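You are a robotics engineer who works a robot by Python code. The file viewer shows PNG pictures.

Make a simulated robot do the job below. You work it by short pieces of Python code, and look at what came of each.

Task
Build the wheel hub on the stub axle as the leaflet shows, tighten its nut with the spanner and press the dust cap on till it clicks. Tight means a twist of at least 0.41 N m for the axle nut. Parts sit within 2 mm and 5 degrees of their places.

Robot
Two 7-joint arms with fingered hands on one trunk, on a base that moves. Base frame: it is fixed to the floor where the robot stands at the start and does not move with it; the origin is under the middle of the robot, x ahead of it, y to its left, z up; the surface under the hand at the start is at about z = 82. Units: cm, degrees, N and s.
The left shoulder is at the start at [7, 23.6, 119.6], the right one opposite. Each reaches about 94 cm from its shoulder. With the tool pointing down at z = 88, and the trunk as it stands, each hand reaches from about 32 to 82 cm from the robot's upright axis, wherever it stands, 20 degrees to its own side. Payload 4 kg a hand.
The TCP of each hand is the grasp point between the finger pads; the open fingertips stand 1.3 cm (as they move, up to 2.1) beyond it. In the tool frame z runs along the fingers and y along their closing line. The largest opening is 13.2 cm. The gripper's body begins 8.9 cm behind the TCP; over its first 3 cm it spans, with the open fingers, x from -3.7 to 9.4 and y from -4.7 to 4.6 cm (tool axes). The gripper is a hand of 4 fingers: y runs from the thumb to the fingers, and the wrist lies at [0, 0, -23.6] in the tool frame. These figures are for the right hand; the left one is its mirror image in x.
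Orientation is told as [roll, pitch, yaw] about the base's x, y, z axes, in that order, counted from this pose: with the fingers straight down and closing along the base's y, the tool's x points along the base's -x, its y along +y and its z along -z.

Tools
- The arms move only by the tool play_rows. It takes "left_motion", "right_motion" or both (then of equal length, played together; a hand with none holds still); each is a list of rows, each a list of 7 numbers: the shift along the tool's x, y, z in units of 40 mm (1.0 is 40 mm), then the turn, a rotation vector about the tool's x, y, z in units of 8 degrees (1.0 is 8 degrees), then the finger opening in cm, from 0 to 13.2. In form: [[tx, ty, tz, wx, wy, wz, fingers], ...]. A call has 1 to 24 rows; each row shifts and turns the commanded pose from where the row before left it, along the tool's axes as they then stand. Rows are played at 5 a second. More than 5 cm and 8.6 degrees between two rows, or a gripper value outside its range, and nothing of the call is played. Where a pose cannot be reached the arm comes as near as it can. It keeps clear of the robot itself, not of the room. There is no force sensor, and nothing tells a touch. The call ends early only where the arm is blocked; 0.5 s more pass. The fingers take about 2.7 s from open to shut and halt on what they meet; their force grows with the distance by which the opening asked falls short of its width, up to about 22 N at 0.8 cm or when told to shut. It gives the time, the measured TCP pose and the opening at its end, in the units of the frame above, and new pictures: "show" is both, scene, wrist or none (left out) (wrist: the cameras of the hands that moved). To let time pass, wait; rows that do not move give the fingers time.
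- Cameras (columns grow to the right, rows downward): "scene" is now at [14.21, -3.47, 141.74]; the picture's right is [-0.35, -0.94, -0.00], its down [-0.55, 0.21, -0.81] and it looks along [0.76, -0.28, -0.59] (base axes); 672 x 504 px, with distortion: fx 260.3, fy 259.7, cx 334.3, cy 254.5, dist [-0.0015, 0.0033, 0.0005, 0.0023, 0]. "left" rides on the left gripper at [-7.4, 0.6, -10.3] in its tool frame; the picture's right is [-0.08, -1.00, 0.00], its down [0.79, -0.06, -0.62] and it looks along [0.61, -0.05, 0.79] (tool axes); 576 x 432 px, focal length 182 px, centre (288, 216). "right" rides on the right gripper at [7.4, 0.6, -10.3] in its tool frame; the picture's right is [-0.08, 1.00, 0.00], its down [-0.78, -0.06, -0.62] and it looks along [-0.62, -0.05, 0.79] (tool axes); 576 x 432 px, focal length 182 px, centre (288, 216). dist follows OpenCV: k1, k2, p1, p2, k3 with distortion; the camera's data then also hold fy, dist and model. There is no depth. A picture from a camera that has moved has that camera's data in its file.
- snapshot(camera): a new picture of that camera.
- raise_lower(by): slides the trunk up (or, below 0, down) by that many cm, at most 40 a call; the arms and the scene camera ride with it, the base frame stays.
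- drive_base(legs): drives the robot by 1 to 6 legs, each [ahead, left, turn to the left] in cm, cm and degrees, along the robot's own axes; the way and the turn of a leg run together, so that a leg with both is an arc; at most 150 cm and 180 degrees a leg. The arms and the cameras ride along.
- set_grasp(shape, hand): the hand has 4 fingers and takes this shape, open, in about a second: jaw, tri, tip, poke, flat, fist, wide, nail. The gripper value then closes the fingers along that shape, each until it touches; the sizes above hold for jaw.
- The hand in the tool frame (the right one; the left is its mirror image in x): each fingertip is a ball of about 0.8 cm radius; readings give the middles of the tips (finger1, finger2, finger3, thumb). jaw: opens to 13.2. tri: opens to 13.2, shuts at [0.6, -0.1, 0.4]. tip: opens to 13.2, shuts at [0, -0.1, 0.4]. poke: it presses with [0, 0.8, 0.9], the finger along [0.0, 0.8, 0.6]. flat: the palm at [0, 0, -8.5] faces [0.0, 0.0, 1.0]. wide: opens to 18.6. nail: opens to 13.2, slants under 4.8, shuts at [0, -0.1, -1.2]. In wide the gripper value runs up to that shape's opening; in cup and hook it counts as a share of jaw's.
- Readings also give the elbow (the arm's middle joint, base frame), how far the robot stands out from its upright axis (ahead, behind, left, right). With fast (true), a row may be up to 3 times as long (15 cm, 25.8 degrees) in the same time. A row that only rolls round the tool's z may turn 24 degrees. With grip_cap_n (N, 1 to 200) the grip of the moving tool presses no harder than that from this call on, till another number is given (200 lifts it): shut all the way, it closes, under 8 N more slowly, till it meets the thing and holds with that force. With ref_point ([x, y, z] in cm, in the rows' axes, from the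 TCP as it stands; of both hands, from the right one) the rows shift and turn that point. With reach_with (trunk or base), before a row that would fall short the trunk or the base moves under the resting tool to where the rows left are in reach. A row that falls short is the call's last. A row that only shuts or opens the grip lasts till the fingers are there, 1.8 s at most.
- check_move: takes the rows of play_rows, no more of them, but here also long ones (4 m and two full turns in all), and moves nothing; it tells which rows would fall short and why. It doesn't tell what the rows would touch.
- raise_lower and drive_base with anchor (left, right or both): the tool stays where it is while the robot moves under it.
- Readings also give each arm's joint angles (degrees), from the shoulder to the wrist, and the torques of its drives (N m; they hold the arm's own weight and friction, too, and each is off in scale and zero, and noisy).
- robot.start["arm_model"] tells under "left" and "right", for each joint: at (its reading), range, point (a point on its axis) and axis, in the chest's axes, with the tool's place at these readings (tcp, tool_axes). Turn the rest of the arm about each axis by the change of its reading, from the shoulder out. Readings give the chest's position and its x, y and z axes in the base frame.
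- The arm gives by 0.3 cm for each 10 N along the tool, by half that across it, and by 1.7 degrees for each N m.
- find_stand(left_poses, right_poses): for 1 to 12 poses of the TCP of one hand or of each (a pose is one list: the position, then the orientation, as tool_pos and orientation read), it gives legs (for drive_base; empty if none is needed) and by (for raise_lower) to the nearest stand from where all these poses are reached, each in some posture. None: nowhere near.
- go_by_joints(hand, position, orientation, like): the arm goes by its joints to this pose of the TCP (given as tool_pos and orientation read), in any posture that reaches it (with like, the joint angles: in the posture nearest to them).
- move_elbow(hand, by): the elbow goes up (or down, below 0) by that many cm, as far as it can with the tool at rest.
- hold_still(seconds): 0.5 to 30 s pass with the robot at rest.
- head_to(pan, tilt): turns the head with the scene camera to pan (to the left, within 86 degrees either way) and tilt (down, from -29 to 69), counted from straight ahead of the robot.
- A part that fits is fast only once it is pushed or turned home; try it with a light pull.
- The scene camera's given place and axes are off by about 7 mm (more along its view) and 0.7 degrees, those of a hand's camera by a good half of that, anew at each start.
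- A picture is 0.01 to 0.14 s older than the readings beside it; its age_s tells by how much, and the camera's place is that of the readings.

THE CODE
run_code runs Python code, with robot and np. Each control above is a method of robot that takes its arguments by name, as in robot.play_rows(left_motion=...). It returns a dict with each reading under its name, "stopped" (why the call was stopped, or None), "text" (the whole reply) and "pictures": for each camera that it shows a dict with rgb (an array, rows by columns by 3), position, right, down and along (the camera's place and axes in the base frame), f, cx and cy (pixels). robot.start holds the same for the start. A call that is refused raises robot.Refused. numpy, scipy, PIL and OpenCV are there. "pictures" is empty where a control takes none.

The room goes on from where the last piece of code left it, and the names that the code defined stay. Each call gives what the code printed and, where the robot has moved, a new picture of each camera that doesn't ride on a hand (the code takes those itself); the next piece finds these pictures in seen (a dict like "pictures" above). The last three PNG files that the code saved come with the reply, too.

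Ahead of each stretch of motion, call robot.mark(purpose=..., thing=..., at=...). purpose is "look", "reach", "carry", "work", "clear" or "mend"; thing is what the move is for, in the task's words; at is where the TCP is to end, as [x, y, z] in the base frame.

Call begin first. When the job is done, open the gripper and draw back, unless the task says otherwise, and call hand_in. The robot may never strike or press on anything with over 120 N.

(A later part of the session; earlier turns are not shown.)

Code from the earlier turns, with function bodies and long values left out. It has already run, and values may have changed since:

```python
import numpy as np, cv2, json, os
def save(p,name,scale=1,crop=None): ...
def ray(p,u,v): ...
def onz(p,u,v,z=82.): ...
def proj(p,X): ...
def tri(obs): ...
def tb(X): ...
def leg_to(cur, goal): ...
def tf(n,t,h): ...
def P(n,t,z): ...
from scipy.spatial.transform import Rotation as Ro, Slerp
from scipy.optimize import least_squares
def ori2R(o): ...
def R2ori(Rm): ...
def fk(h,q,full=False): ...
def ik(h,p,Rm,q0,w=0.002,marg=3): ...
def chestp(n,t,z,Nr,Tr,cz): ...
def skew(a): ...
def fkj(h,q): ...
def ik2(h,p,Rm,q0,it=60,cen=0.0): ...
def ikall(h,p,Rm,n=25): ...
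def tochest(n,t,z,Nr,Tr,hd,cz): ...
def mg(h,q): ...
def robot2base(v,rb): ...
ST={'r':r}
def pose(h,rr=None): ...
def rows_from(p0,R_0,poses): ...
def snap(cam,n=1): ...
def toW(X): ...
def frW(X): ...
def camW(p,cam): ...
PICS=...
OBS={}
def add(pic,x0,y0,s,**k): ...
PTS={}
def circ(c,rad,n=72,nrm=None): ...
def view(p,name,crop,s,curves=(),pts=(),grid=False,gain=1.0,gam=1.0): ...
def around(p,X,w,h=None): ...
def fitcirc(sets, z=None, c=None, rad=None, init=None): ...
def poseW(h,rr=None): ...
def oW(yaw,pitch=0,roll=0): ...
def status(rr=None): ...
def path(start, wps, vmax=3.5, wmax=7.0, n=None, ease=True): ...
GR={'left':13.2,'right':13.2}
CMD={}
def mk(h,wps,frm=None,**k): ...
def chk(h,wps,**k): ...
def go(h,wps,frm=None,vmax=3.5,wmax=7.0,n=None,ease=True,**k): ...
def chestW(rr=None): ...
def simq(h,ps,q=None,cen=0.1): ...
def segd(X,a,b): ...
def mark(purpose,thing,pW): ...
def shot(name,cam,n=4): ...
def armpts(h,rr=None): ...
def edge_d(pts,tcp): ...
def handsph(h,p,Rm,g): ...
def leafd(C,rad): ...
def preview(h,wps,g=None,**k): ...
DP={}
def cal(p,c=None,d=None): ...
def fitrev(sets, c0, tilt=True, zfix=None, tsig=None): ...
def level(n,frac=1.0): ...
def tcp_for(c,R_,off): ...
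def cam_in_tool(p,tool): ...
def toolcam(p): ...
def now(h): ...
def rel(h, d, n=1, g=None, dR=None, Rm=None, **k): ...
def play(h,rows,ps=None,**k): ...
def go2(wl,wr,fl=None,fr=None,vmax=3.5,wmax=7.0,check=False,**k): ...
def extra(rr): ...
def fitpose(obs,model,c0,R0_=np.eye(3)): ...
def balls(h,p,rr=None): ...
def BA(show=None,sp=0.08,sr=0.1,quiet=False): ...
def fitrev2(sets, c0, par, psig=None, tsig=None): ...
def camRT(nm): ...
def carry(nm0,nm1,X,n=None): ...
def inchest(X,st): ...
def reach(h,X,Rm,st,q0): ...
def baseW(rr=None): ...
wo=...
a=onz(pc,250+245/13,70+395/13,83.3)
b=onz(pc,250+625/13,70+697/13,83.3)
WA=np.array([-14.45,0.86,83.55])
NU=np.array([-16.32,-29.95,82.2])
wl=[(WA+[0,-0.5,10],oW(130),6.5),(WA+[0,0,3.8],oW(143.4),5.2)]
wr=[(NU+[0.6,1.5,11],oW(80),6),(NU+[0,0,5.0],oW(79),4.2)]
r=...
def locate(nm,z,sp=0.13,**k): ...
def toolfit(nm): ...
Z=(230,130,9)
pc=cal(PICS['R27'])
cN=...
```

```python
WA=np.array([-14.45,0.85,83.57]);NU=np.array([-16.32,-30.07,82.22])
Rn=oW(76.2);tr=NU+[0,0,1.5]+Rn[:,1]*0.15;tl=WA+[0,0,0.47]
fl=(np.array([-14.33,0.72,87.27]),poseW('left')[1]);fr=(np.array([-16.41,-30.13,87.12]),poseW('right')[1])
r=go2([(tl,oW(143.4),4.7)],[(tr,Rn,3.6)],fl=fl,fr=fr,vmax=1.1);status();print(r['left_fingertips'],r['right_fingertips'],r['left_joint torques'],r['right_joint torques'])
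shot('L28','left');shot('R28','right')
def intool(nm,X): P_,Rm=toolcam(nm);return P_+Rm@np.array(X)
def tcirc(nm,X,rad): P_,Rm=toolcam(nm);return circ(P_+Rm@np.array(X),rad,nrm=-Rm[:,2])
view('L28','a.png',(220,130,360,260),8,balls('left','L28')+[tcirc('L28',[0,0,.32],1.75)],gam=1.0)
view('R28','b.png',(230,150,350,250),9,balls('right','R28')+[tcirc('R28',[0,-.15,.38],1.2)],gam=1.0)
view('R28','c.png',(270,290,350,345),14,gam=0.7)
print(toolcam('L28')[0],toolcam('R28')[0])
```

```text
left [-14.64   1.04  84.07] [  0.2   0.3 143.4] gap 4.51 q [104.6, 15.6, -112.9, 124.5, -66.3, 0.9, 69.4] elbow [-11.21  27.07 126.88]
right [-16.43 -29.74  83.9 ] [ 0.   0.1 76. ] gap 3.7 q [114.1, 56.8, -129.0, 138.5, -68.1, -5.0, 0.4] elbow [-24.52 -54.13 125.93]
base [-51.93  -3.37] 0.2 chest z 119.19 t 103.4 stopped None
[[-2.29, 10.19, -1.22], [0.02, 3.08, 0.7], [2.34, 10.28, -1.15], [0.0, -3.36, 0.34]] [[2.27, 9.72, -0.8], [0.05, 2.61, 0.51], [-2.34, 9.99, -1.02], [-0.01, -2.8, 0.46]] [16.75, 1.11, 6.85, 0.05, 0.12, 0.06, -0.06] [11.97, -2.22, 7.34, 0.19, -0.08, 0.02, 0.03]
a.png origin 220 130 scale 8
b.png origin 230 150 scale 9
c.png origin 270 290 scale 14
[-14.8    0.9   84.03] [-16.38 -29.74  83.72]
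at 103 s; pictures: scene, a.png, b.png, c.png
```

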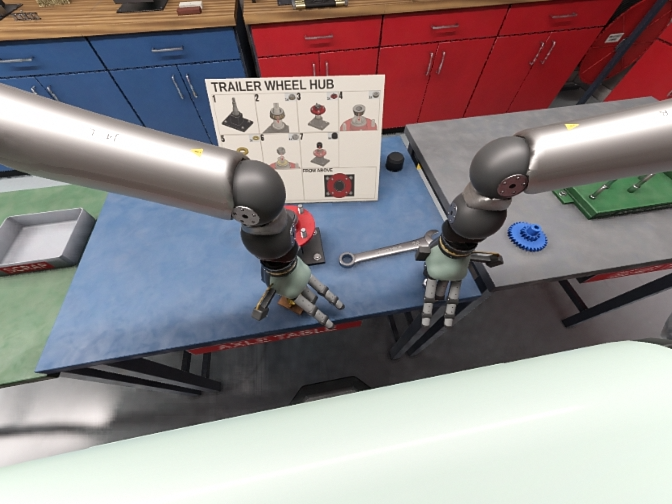

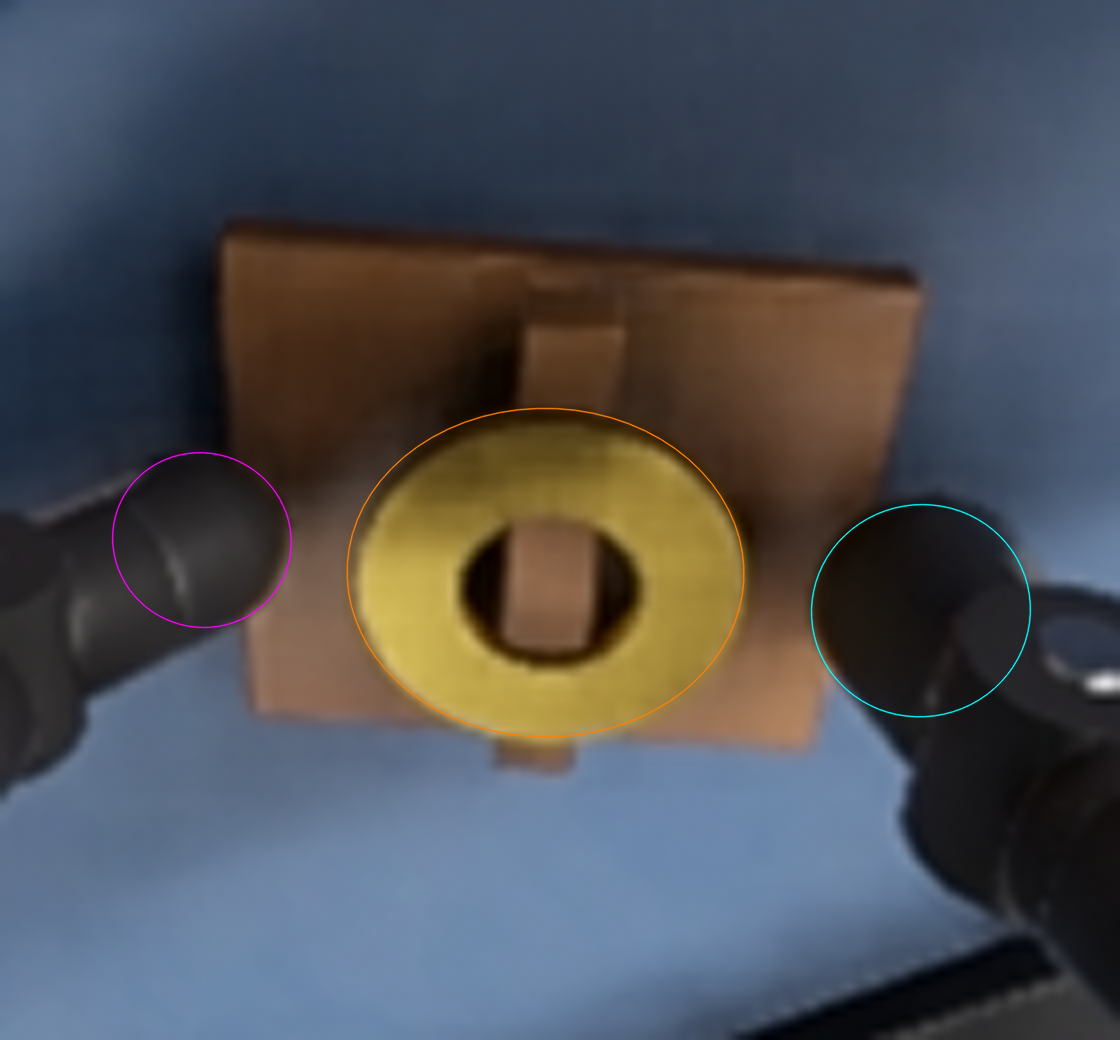

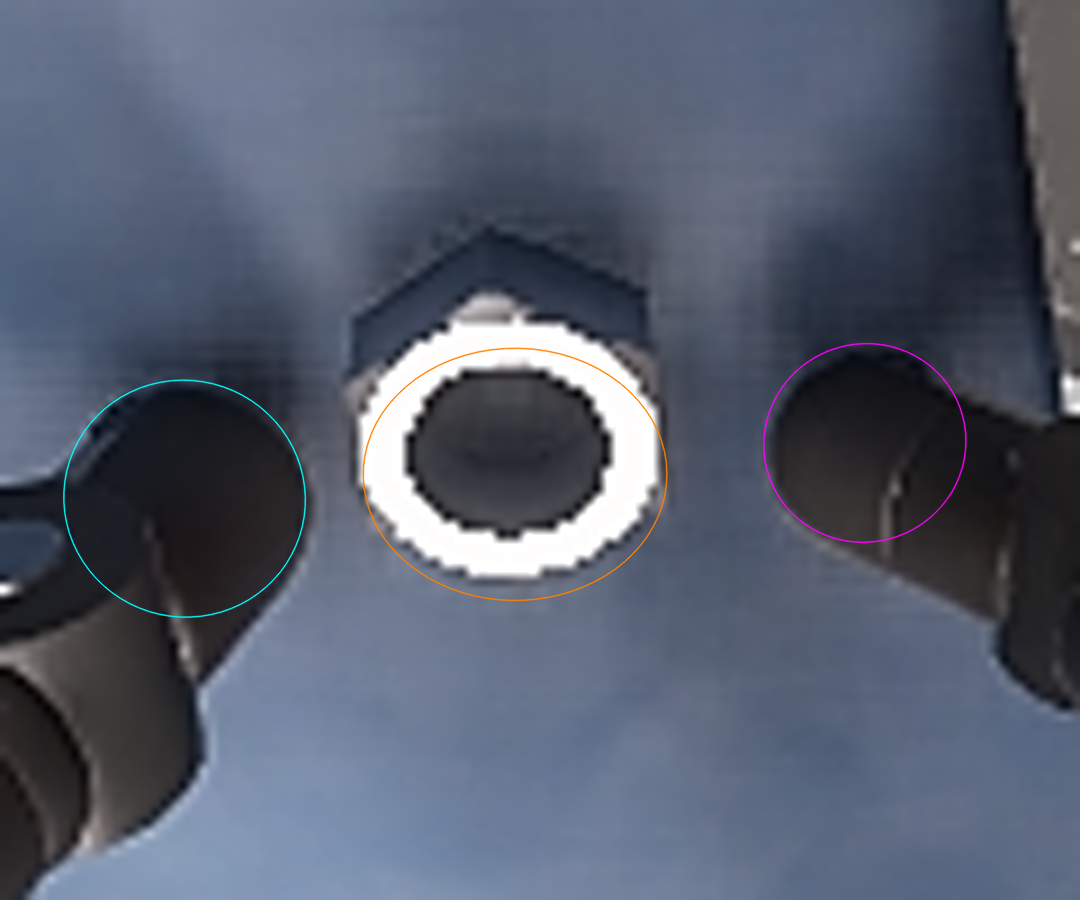

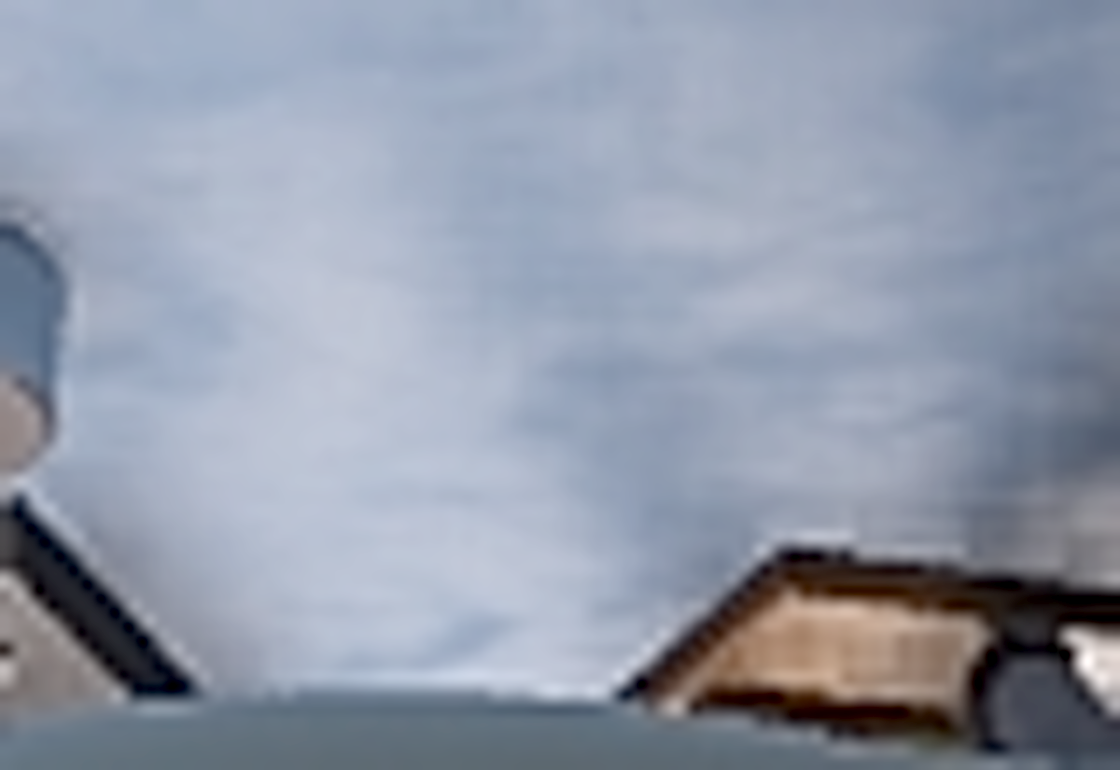

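```python
Z=(220,130,8)
c,n,_=fitrev2([('L28',Z,0,'ro',[(356,583),(405,470),(550,421),(690,470),(744,590),(690,700),(548,745),(410,700)]),('L28',Z,0,'ri',[(459,589),(485,535),(550,513),(615,536),(641,590),(615,647),(549,671),(485,645)])],WA,dict(ro=1.746,ri=.802),tsig=0.3)
P_,Rm=toolcam('L28');wt=Rm.T@(c-P_);print('washer top in tool',wt)
locate('L28',Z,wN=(220,238),wL=(924,290),wF=(812,751),wR=(252,712),wash=(550,590));print(toolfit('L28')[0],toolfit('L28')[1].T@(PTS['wash']-toolfit('L28')[0]))
Z=(230,150,9)
c,n,_=fitrev2([('R28',Z,'H','ri',[(403,450),(435,390),(508,364),(580,388),(613,450),(582,512),(508,537),(437,513)]),('R28',Z,0,'ri',[(430,425),(465,452),(508,463),(550,453),(588,422)]),('R28',Z,'H','ro',[(357,445),(400,540),(508,582),(615,540),(661,445),(420,345),(590,340)])],NU,dict(H=1.1,ri=.808,ro=1.2),dict(H=.1,ri=.01,ro=.005),tsig=0.3)
P_,Rm=toolcam('R28');nt=Rm.T@(c+1.1*n-P_);print('nut top in tool',nt)
pc=cal(PICS['R28']);cs=[onz(pc,230+U/9,150+V/9,c[2])[:2]-c[:2] for U,V in[(491,227),(351,318),(648,293)]];print(cs,[np.degrees(np.arctan2(v[1],v[0]))%60 for v in cs])
```

```text
centre [-14.73   0.9   83.77] tilt [-0.11  0.05] {'ro': 1.746, 'ri': 0.802} rms px 0.33 sd [0.04 0.03 0.06] [0.29 0.29]
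washer top in tool [ 0.05 -0.04  0.26]
L28 dp [ 0.09  0.19  0.24  0.03  0.   -0.  ] res {'wN': 0.7, 'wL': 0.9, 'wF': 0.9, 'wR': 0.2, 'wash': 0.4}
[-14.5    0.83  83.96] [-0.01 -0.05  0.31]
centre [-16.26 -30.01  82.17] tilt [-0.04 -0.01] {'H': 1.142, 'ri': 0.809, 'ro': 1.2} rms px 0.18 sd [0.02 0.06 0.11] [0.29 0.29]
nut top in tool [ 0.23 -0.18  0.44]
[array([-0.31, -1.36]), array([ 1.03, -0.97]), array([-1.33, -0.42])] [np.float64(17.029241026178767), np.float64(16.84179715688753), np.float64(17.382302228044637)]
at 103 s; pictures: none, as the robot has not moved
```

```python
a=[[0.03/4,-0.03/4,0,0,0,0,4.2],[0,0,0,0,0,0,0],[0,0,0,0,0,0,0]]
b=[[0.22/4,-0.05/4,0.14/4,0,0,-0.8/8,3.2],[0,0,0,0,0,0,0],[0,0,0,0,0,0,0]]
r=robot.play_rows(left_motion=a,right_motion=b,grip_cap_n=6);ST['r']=r;GR['left']=GR['right']=0;extra(r);status();print(r['left_fingertips'],r['right_fingertips'])
shot('L29','left');shot('R29','right')
view('L29','a.png',(220,130,360,260),8,balls('left','L29')+[tcirc('L29',[0,0,.28],1.75)],gam=1.0)
view('R29','b.png',(230,150,350,250),9,balls('right','R29')+[tcirc('R29',[0,-.1,.3],1.2)],gam=1.0)
```

```text
left [-14.63   1.07  84.1 ] [  0.2   0.3 143.3] gap 3.0 q [104.7, 15.7, -112.9, 124.6, -66.3, 0.9, 69.4] elbow [-11.47  26.9  126.72]
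right [-16.51 -29.94  83.64] [ 0.   0.  77.1] gap 1.89 q [114.1, 57.2, -129.2, 138.2, -68.1, -5.0, -1.3] elbow [-24.53 -54.63 126.1 ]
base [-51.93  -3.37] 0.2 chest z 119.19 t 105.3 stopped None
[[-2.32, 9.19, -0.26], [0.1, 2.16, 0.51], [2.3, 9.31, -0.42], [0.02, -2.4, 0.23]] [[2.35, 8.88, -0.23], [-0.05, 1.77, 0.51], [-2.26, 8.99, -0.14], [0.04, -1.93, 0.42]]
a.png origin 220 130 scale 8
b.png origin 230 150 scale 9
at 105 s; pictures: scene, a.png, b.png
```

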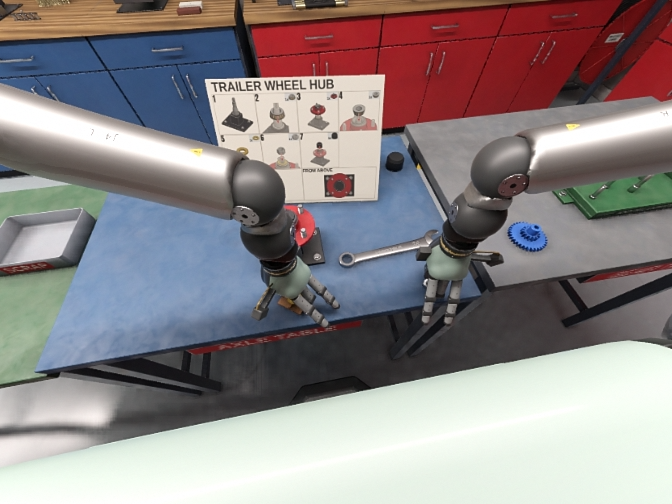

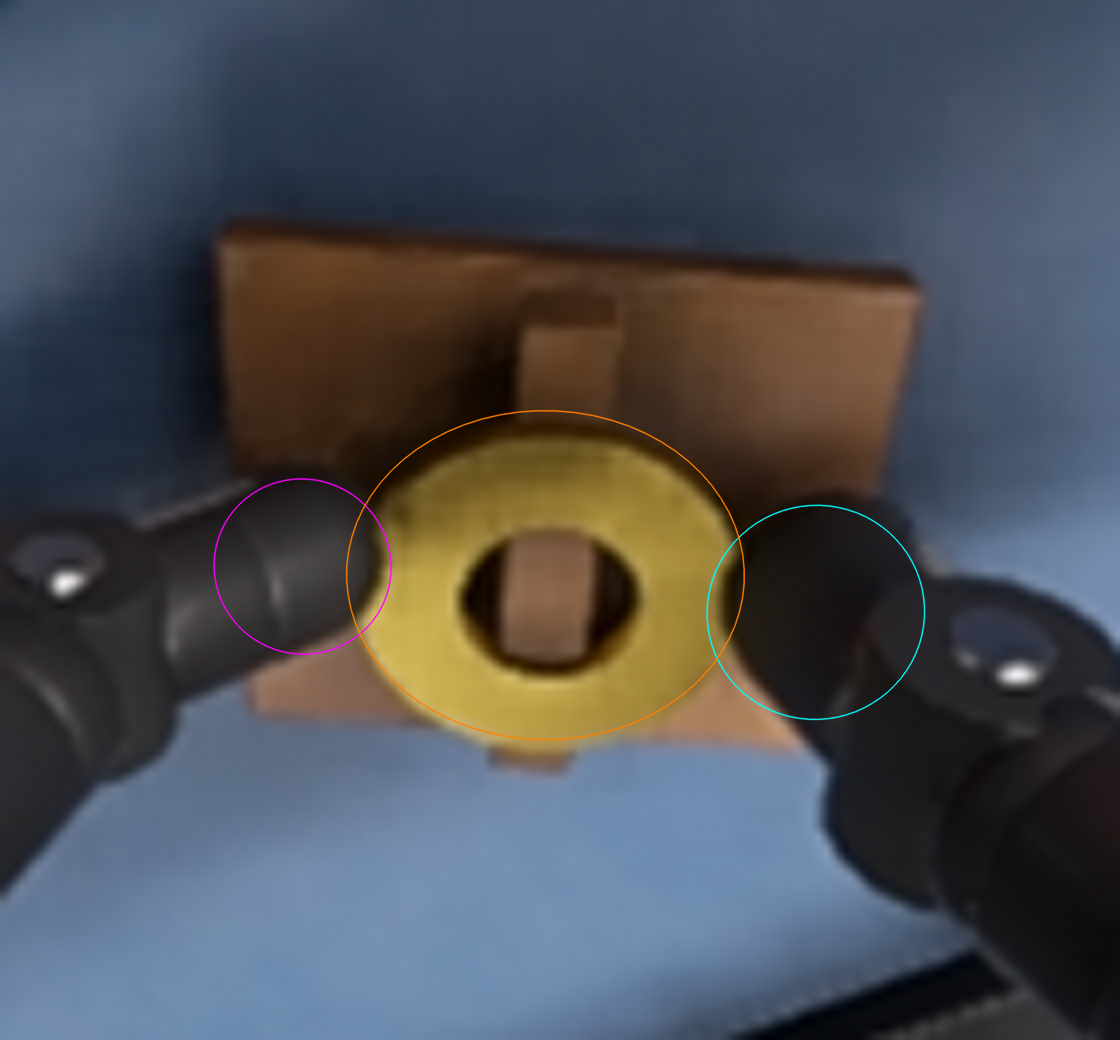

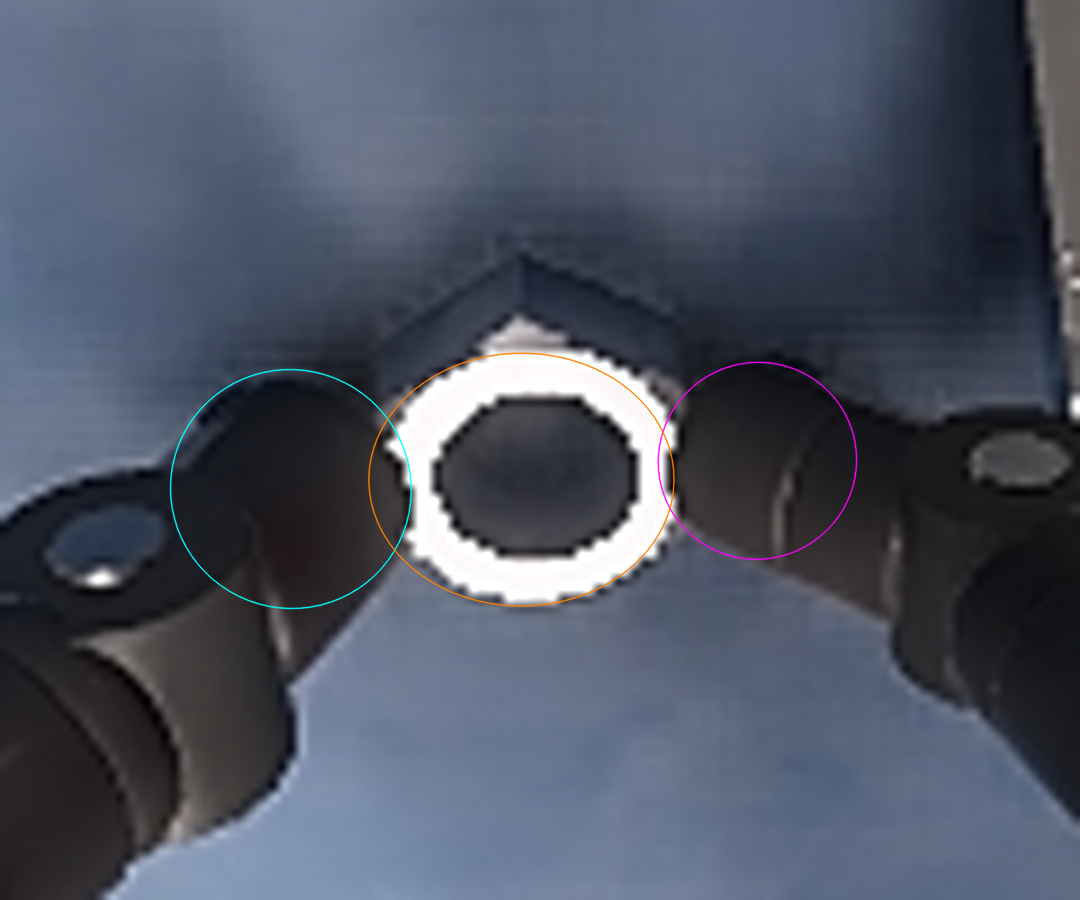

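```python
AXY=np.array([-0.73,0.05]);ZTOP=97.27
pl,Rl=poseW('left');pr_,Rr=poseW('right')
wl=[(pl+[0,0,2.5],Rl,0),(np.array([-13.5,0.9,93.]),oW(130),0),(np.array([-7,0.5,99.5]),oW(112),0),(np.r_[AXY+[-0.1,0.1],99.2],oW(100),0)]
wr=[(pr_+[0,0,2.5],Rr,0),(np.array([-11,-26,91.]),oW(82),0),(np.array([-1,-19,98.5]),oW(90),0)]
if go2(wl,wr,vmax=2.4,check=True):
    mark('carry','washer',wl[-1][0])
    r=go2(wl,wr,vmax=2.4);status();print(r['left_fingertips'],r['right_fingertips'])
    shot('L30','left');shot('R30','right');shot('s30','scene')
    view('L30','a.png',(210,100,370,260),7,[circ(PTS['top'],.71)],gam=1.0)
    view('R30','b.png',(220,160,370,345),6,[circ(PTS['top'],.71)],gam=0.9)
```

```text
13 rows every row is in reach
left 
left [-0.67  0.15 99.4 ] [  0.    0.1 100.1] gap 0.0 q [124.6, 12.0, -116.0, 99.0, -66.7, 30.3, 5.3] elbow [-15.73  25.14 137.77]
right [ -0.88 -19.12  98.7 ] [-0.3  0.  89.7] gap 1.91 q [125.9, 30.4, -119.5, 109.0, -70.6, 25.1, -14.5] elbow [-18.29 -41.8  136.61]
base [-51.93  -3.37] 0.2 chest z 119.37 t 108.4 stopped None
[[-2.3, 8.27, 0.18], [-0.04, 0.38, 0.46], [2.38, 7.97, 0.28], [0.01, -0.91, 0.28]] [[2.24, 7.74, 0.46], [-0.05, 1.77, 0.51], [-2.35, 7.84, 0.44], [0.04, -1.93, 0.42]]
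a.png origin 210 100 scale 7
b.png origin 220 160 scale 6
at 108 s; pictures: scene, a.png, b.png
```

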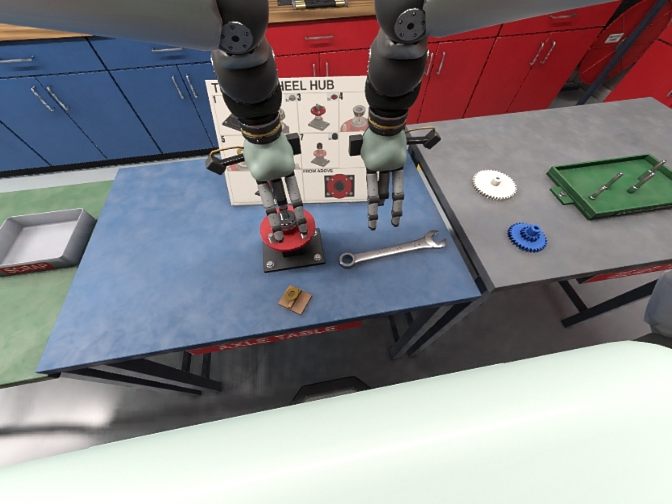

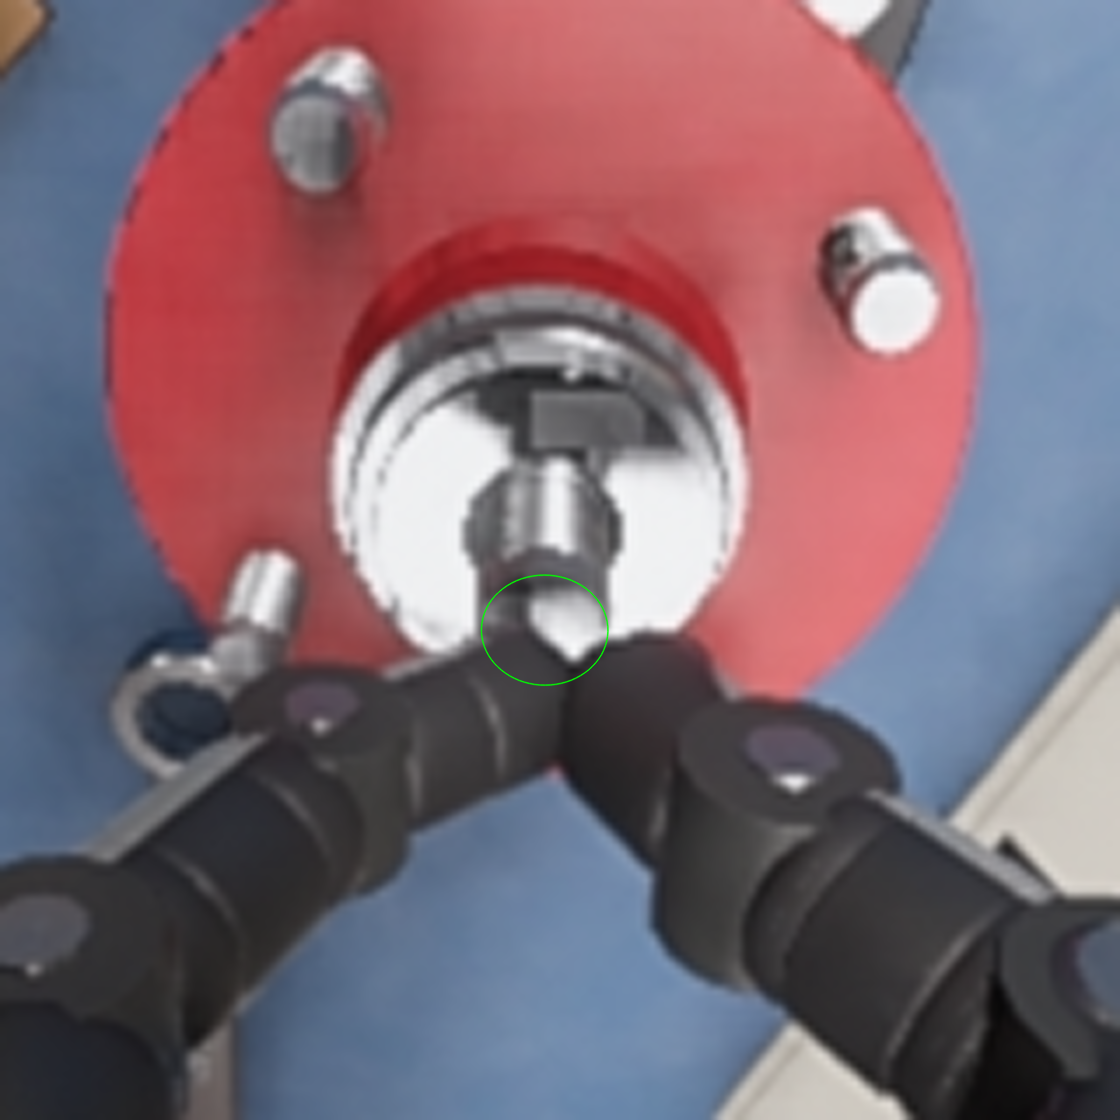

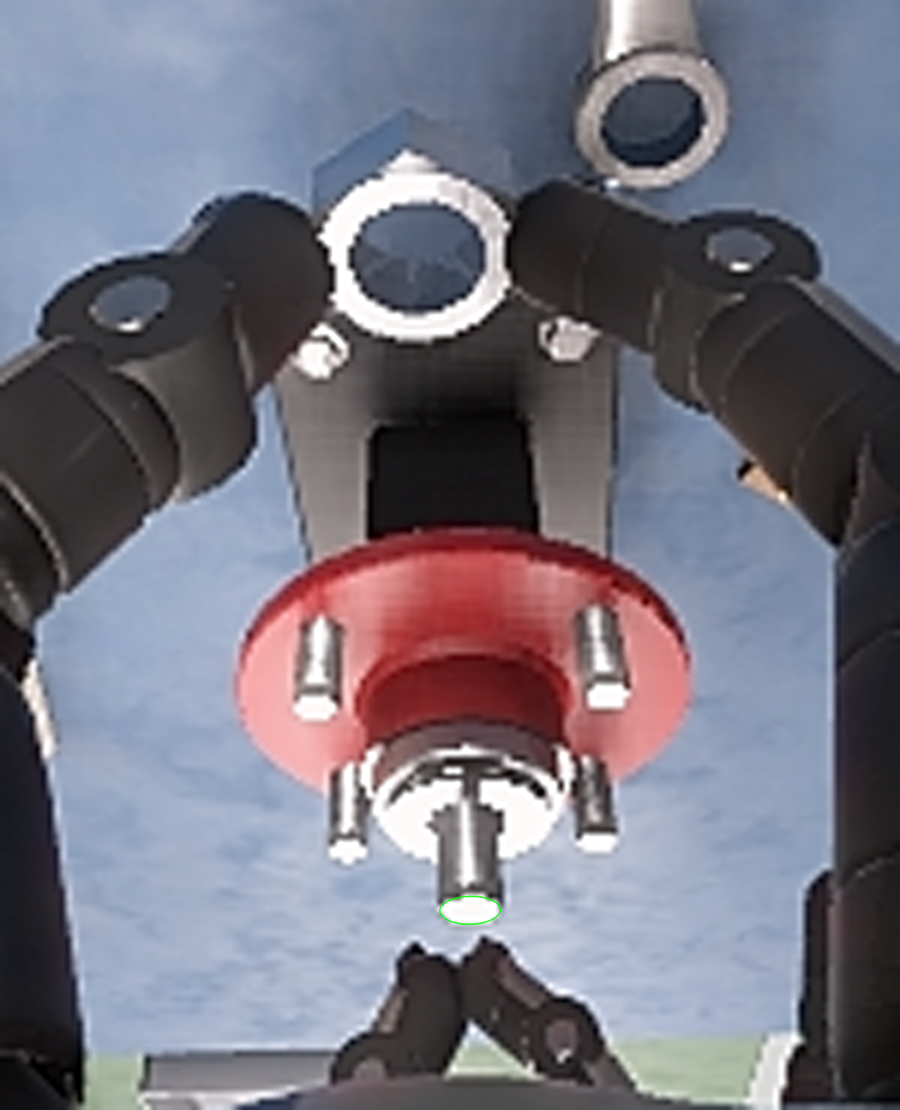

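```python
view('L30','a.png',(130,40,240,150),9,[circ(WA+[0,0,.17],1.75)],pts=[PTS[k] for k in('wL','wF','wR','wN')],gam=0.8)
view('s30','b.png',(270,275,320,320),20,[circ(WA+[0,0,.17],1.75)],pts=[PTS[k] for k in('wL','wF','wR','wN')],gam=0.8)
```

```text
a.png origin 130 40 scale 9
b.png origin 270 275 scale 20
at 108 s; pictures: a.png, b.png
```

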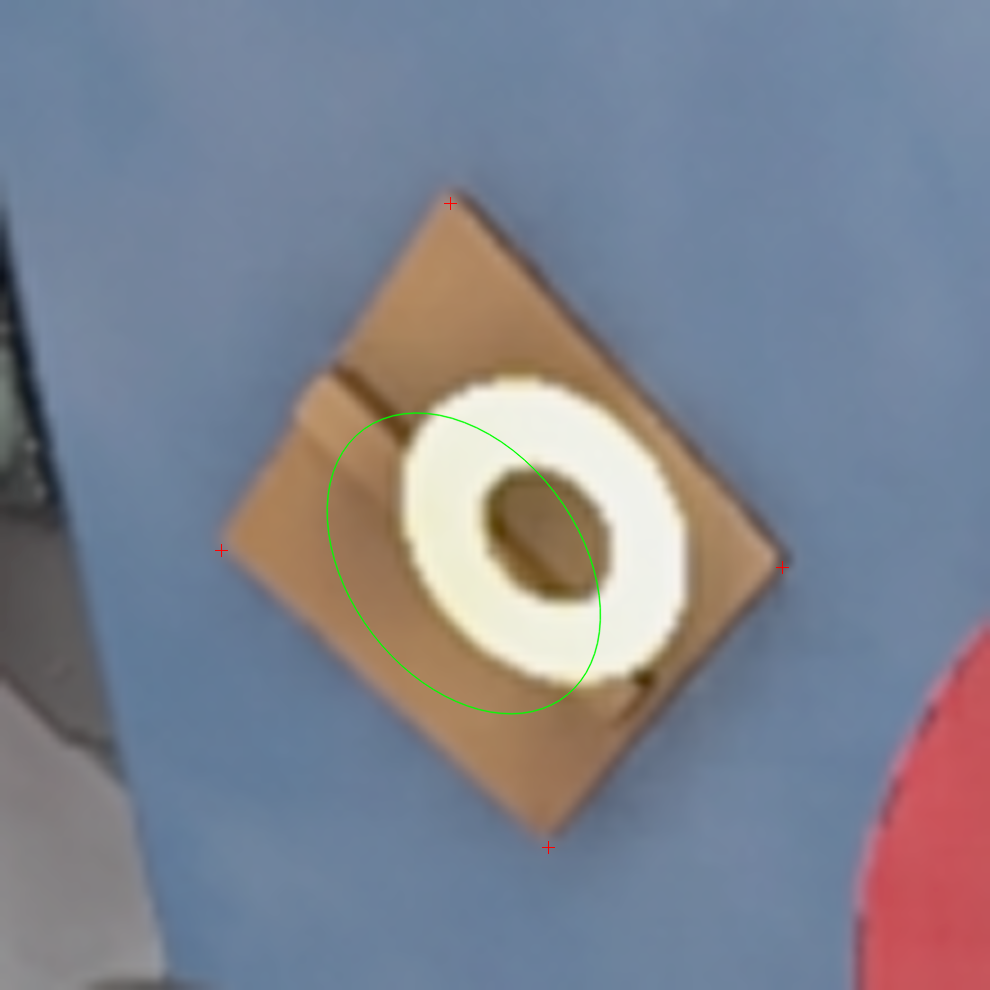

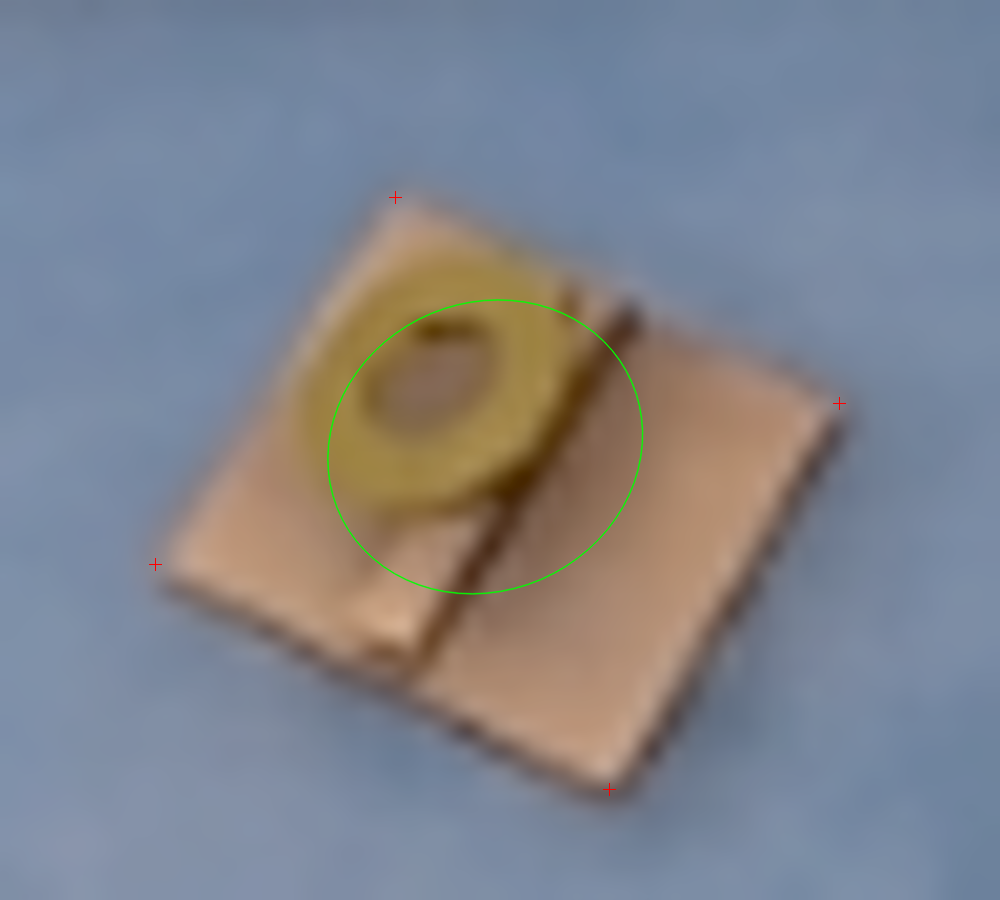

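```python
Z=(130,40,9)
locate('L30',Z,wL=(451,187),wF=(785,560),wR=(547,841),wN=(218,538))
locate('L30',(210,100,7),hNL=(317,146),hFL=(892,310))
Zs=(270,275,20)
locate('s30',Zs,wF=(398,190),wR=(845,410),wN=(612,795),wL=(155,570))
sets=[('L30',Z,0,'ro',[(402,490),(430,412),(515,375),(600,405),(665,480),(688,570),(660,655),(590,685),(500,660),(430,585)]),('L30',Z,0,'ri',[(482,510),(500,474),(535,464),(585,487),(611,545),(597,590),(562,603),(510,577)]),
('s30',Zs,0,'ro',[(297,420),(340,325),(440,252),(530,275),(572,350),(535,440),(470,497),(390,510),(320,480)]),('s30',Zs,0,'ri',[(362,395),(400,335),(455,316),(498,350),(470,410),(415,437)])]
cW,nW,_=fitrev2(sets,[-13.6,1.4,83.3],dict(ro=1.76,ri=.80),dict(ro=.02,ri=.02))
SC=np.mean([PTS[k] for k in('wL','wF','wR','wN')],0);ur=np.array([np.cos(np.radians(-36.5)),np.sin(np.radians(-36.5)),0]);vr=np.array([-ur[1],ur[0],0])
def st(X): d=np.array(X)-SC;return np.array([d@ur,d@vr,d[2]])
print('stand',SC,[st(PTS[k]) for k in('wL','wF','wR','wN')])
print('washer top centre',st(cW),'tilt',np.degrees([nW@ur,nW@vr]),'low edge',st(cW+1.75*np.cross(nW,ur)),'high',st(cW-1.75*np.cross(nW,ur)))
pc=cal(PICS['L28'])
for z in(83.3,83.45): print('rail top',z,[st(onz(pc,220+U/8,130+V/8,z)) for U,V in[(525,324),(625,326),(494,768),(573,772)]])
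print('rail foot',[st(onz(pc,220+U/8,130+V/8,SC[2])) for U,V in[(527,270),(618,275)]])
```

```text
L30 dp [-0.07  0.04  0.13 -0.03  0.03 -0.05] res {'wL': 0.3, 'wF': 0.3, 'wR': 0.2, 'wN': 0.1}
L30 dp [ 0.05  0.12 -0.01 -0.04 -0.01 -0.07] res {'wL': 0.6, 'wF': 0.6, 'wR': 0.3, 'wN': 0.2, 'hNL': 0.2, 'hFL': 0.3}
s30 dp [-0.02 -0.02  0.03  0.01 -0.01 -0.01] res {'wF': 0.5, 'wR': 0.2, 'wN': 0.1, 'wL': 0.2}
centre [-13.4    1.39  83.51] tilt [14.76 15.57] {'ro': 1.754, 'ri': 0.799} rms px 0.24 sd [0.02 0.01 0.04] [2.17 3.06]
stand [-14.44   0.85  82.59] [array([-2.56,  2.96,  0.04]), array([ 2.54,  2.96, -0.07]), array([ 2.57, -2.97, -0.06]), array([-2.56, -2.96,  0.1 ])]
washer top centre [0.51 1.06 0.92] tilt [ 2.44 19.94] low edge [0.51 2.69 0.31] high [ 0.51 -0.58  1.53]
rail top 83.3 [array([-2.34, -0.4 ,  0.71]), array([-2.39,  0.4 ,  0.71]), array([ 2.47, -0.39,  0.71]), array([2.45, 0.41, 0.71])]
rail top 83.45 [array([-2.41, -0.4 ,  0.86]), array([-2.46,  0.39,  0.86]), array([ 2.33, -0.39,  0.86]), array([2.32, 0.4 , 0.86])]
rail foot [array([-2.49, -0.41,  0.  ]), array([-2.51,  0.35,  0.  ])]
at 108 s; pictures: none, as the robot has not moved
```

```python
mark('mend','washer',poseW('left')[0])
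r=robot.set_grasp(shape='nail',hand='left');ST['r']=r;GR['left']=13.2;print(r['left_fingertips'])
r=play('left',[[0,0,0,0,0,0,4.5]],grip_cap_n=22);status();print(r['left_fingertips'])
shot('L31','left');shot('R31','right')
view('L31','a.png',(170,130,420,330),5,balls('left','L31'),gam=0.6)
view('R31','b.png',(240,295,360,350),10,gam=0.6)
```

```text
[[-2.27, 10.13, -1.08], [-0.03, 6.66, 0.81], [2.28, 10.23, -1.09], [-0.02, -6.95, 0.72]]
left [-0.68  0.13 99.39] [ -0.1   0.2 100.1] gap 4.72 q [124.6, 12.0, -116.0, 99.0, -66.6, 30.3, 5.4] elbow [-15.73  25.14 137.77]
right [ -0.89 -19.12  98.69] [-0.4 -0.1 89.7] gap 1.91 q [125.9, 30.5, -119.5, 109.1, -70.6, 25.0, -14.4] elbow [-18.53 -42.14 136.54]
base [-51.93  -3.37] 0.2 chest z 119.37 t 112.0 stopped None
[[-2.34, 9.62, -0.72], [0.0, 3.03, -1.12], [2.24, 9.74, -0.78], [0.0, -3.22, -1.16]]
a.png origin 170 130 scale 5
b.png origin 240 295 scale 10
at 112 s; pictures: scene, a.png, b.png
```

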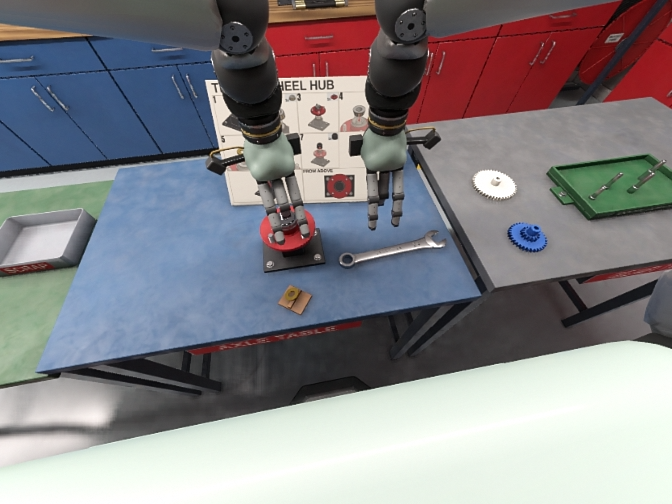

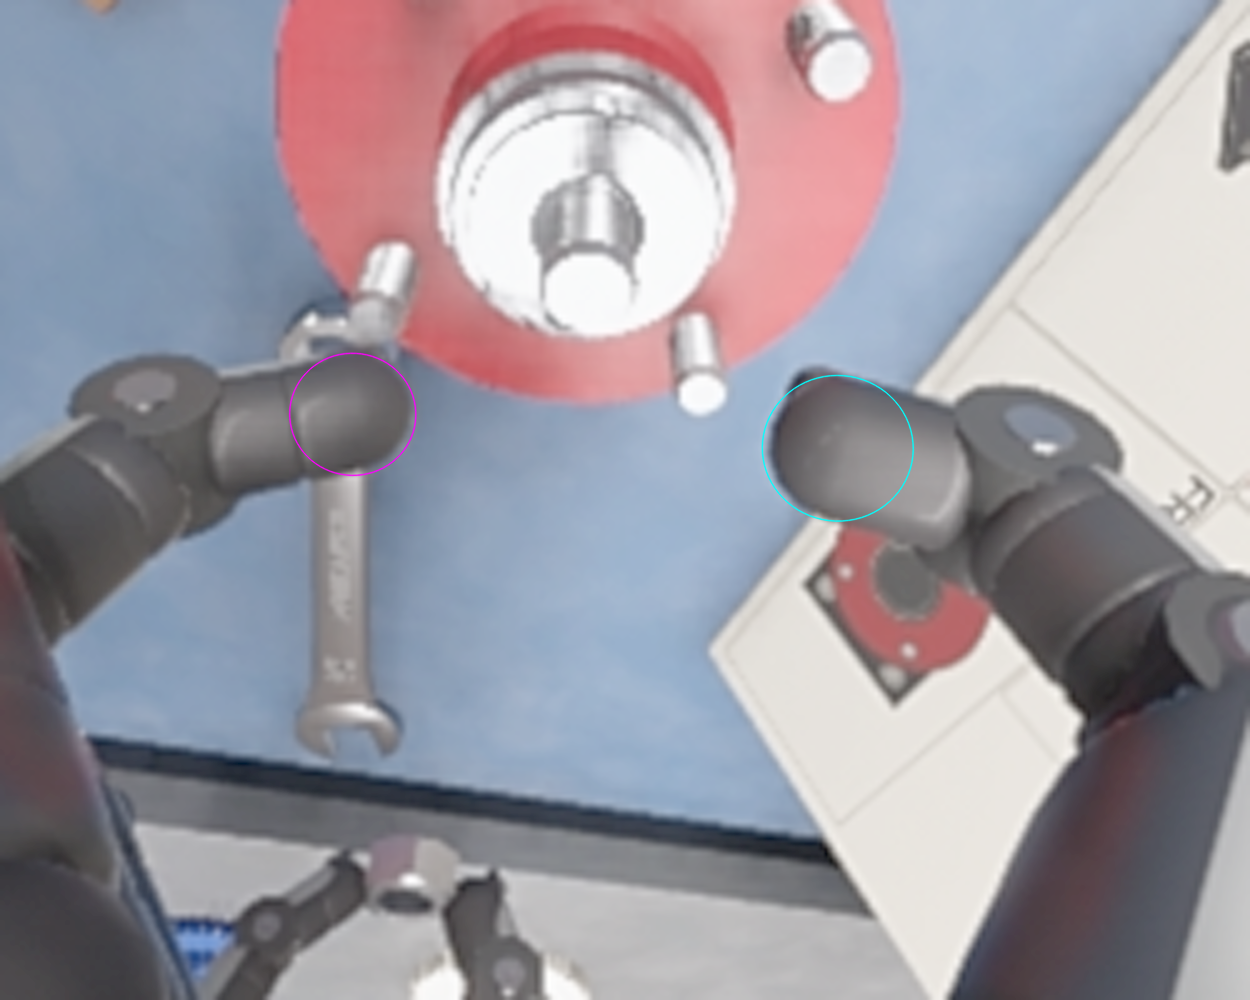

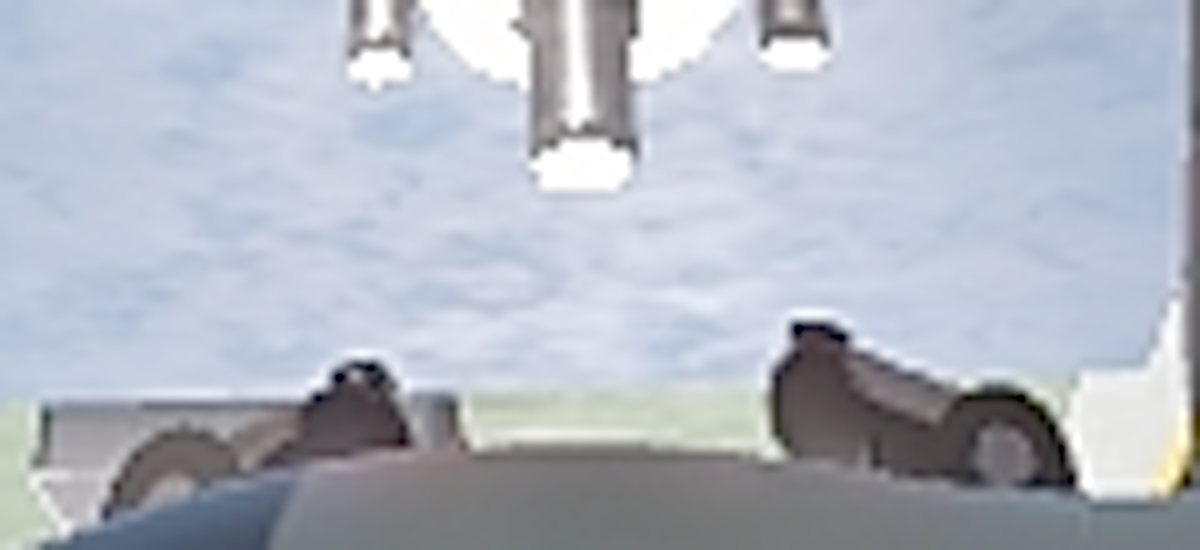

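```python
def px2tool(nm,u,v,x):
    P_,Rm=toolcam(nm);o,d=ray(cal(PICS[nm],d=np.zeros(6)),u,v);o=Rm.T@(o-P_);d=Rm.T@d;return o+d*(x-o[0])/d[0]
view('L31','a.png',(100,150,480,350),3,gam=0.6)
for nm_,(U,V) in dict(th_dist=(1040,430),th_mid=(1252,632),f_dist=(145,390)).items(): print(nm_,px2tool('L31',170+U/5,130+V/5,-1.0))
def nailsph(p,Rm):
    S=[(0,-3.2,-1.15,.95),(0,-5.5,-2.0,1.3),(0,-6.4,-3.5,1.2),(0,-7.3,-5.1,1.55),(0,-5.9,-7,1.3),(0,-4,-9,1.5),(0,3,-1.1,.8),(0,5.4,-2,1.2),(0,7.2,-5,1.4),(0,0,-11.5,4.7),(0,0,-17,4),(-7.9,.6,-10.8,2.3),(-5,.3,-12,1.2),(3.5,0,-12,1.5)]
    S+=[(x,y,z,rr) for x in(-2.3,2.3) for y,z,rr in((9.7,-.75,.9),(8.6,-3,1.1),(7,-5.5,1.3),(4,-9,1.3))]
    S=np.array(S);return p+S[:,:3]@Rm.T,S[:,3]
def cyld(C,rad,c,R_,z0,z1):
    dr=np.maximum(np.linalg.norm(C[:,:2]-c,axis=1)-R_,0);dz=np.maximum(np.maximum(z0-C[:,2],C[:,2]-z1),0);return np.hypot(dr,dz)-rad
def hubd(C,rad):
    d=[cyld(C,rad,AXY,6.2,91.05,91.9),cyld(C,rad,AXY,3.3,82,95.2),cyld(C,rad,AXY,.8,95,97.3)]+[cyld(C,rad,PTS[k][:2],.55,91,94.1) for k in('hNL','hFL','hNR','hFR')]
    d=np.min(d,0);return round(float(d.min()),2),int(d.argmin())
Rw=Ro.from_rotvec(-ur*9,degrees=True).as_matrix()@Ro.from_rotvec(vr*1.5,degrees=True).as_matrix()@oW(53.5);print(R2ori(Rw),-Rw[:,2]@ur,-Rw[:,2]@vr,Rw[:,1])
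M=cW-0.15*nW+0.06*vr;Tw=M-Rw@np.array([0,0,-0.55]);print(M,Tw)
wl=[(np.array([-9,0.5,99.5]),oW(80),4.5),(Tw-2.5*vr-1.2*ur+[0,0,9],Rw,4.5),(Tw-2.2*vr-0.6*ur+[0,0,3.6],Rw,4.5),(Tw-0.9*vr+[0,0,1.7],Rw,4.5),(Tw,Rw,4.5)]
for pp in mk('left',wl,vmax=1.6)[1]:
    C,rad=nailsph(pp[0],pp[1]);print(pp[0],hubd(C,rad),'lowest',round(float((C[:,2]-rad).min()),2))
chk('left',wl)
```

```text
a.png origin 100 150 scale 3
th_dist [-1.   -5.3  -1.81]
th_mid [-1.   -6.19 -4.77]
f_dist [-1.    5.02 -2.19]
[ 1.5  9.  53.5] 0.02617694830787315 0.15638085885609948 [-0.8   0.6   0.03]
[-13.4    1.4   83.37] [-13.47   1.34  82.83]
[-1.36  0.18 99.41] (2.78, 0) lowest 99.24
[-2.77  0.27 99.45] (2.38, 0) lowest 99.28
[-4.34  0.36 99.48] (2.38, 0) lowest 99.31
[-5.83  0.43 99.49] (2.58, 0) lowest 99.33
[-7.22  0.48 99.5 ] (2.91, 1) lowest 99.34
[-8.51  0.5  99.5 ] (3.19, 1) lowest 99.35
[-9.73  0.49 99.4 ] (3.69, 1) lowest 99.27
[-11.04   0.45  98.85] (4.22, 1) lowest 98.74
[-12.35   0.39  97.91] (4.33, 1) lowest 97.8
[-13.59   0.3   96.68] (4.42, 1) lowest 96.57
[-14.65   0.21  95.28] (4.55, 1) lowest 95.14
[-15.44   0.13  93.83] (4.17, 1) lowest 93.64
[-15.87   0.07  92.42] (3.89, 1) lowest 92.18
[-15.9    0.02  91.09] (3.5, 3) lowest 90.82
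[-15.79  -0.02  89.61] (2.59, 3) lowest 89.34
[-15.58  -0.05  88.07] (1.7, 3) lowest 87.8
[-15.31  -0.07  86.64] (1.29, 3) lowest 86.37
[-14.64   0.19  85.43] (0.72, 3) lowest 85.17
[-13.89   0.73  84.26] (0.41, 4) lowest 83.99
[-13.56   1.15  83.26] (0.35, 4) lowest 82.99
[-13.47   1.34  82.83] (0.57, 4) lowest 82.56
12 rows
every row is in reach
left fingertips at the last pose, as now bent (base frame): [[98.0, -64.3, 83.3], [97.2, -57.5, 83.9], [102.2, -62.6, 84.1], [94.6, -51.8, 83.8]]
at 112 s; pictures: scene, a.png
```

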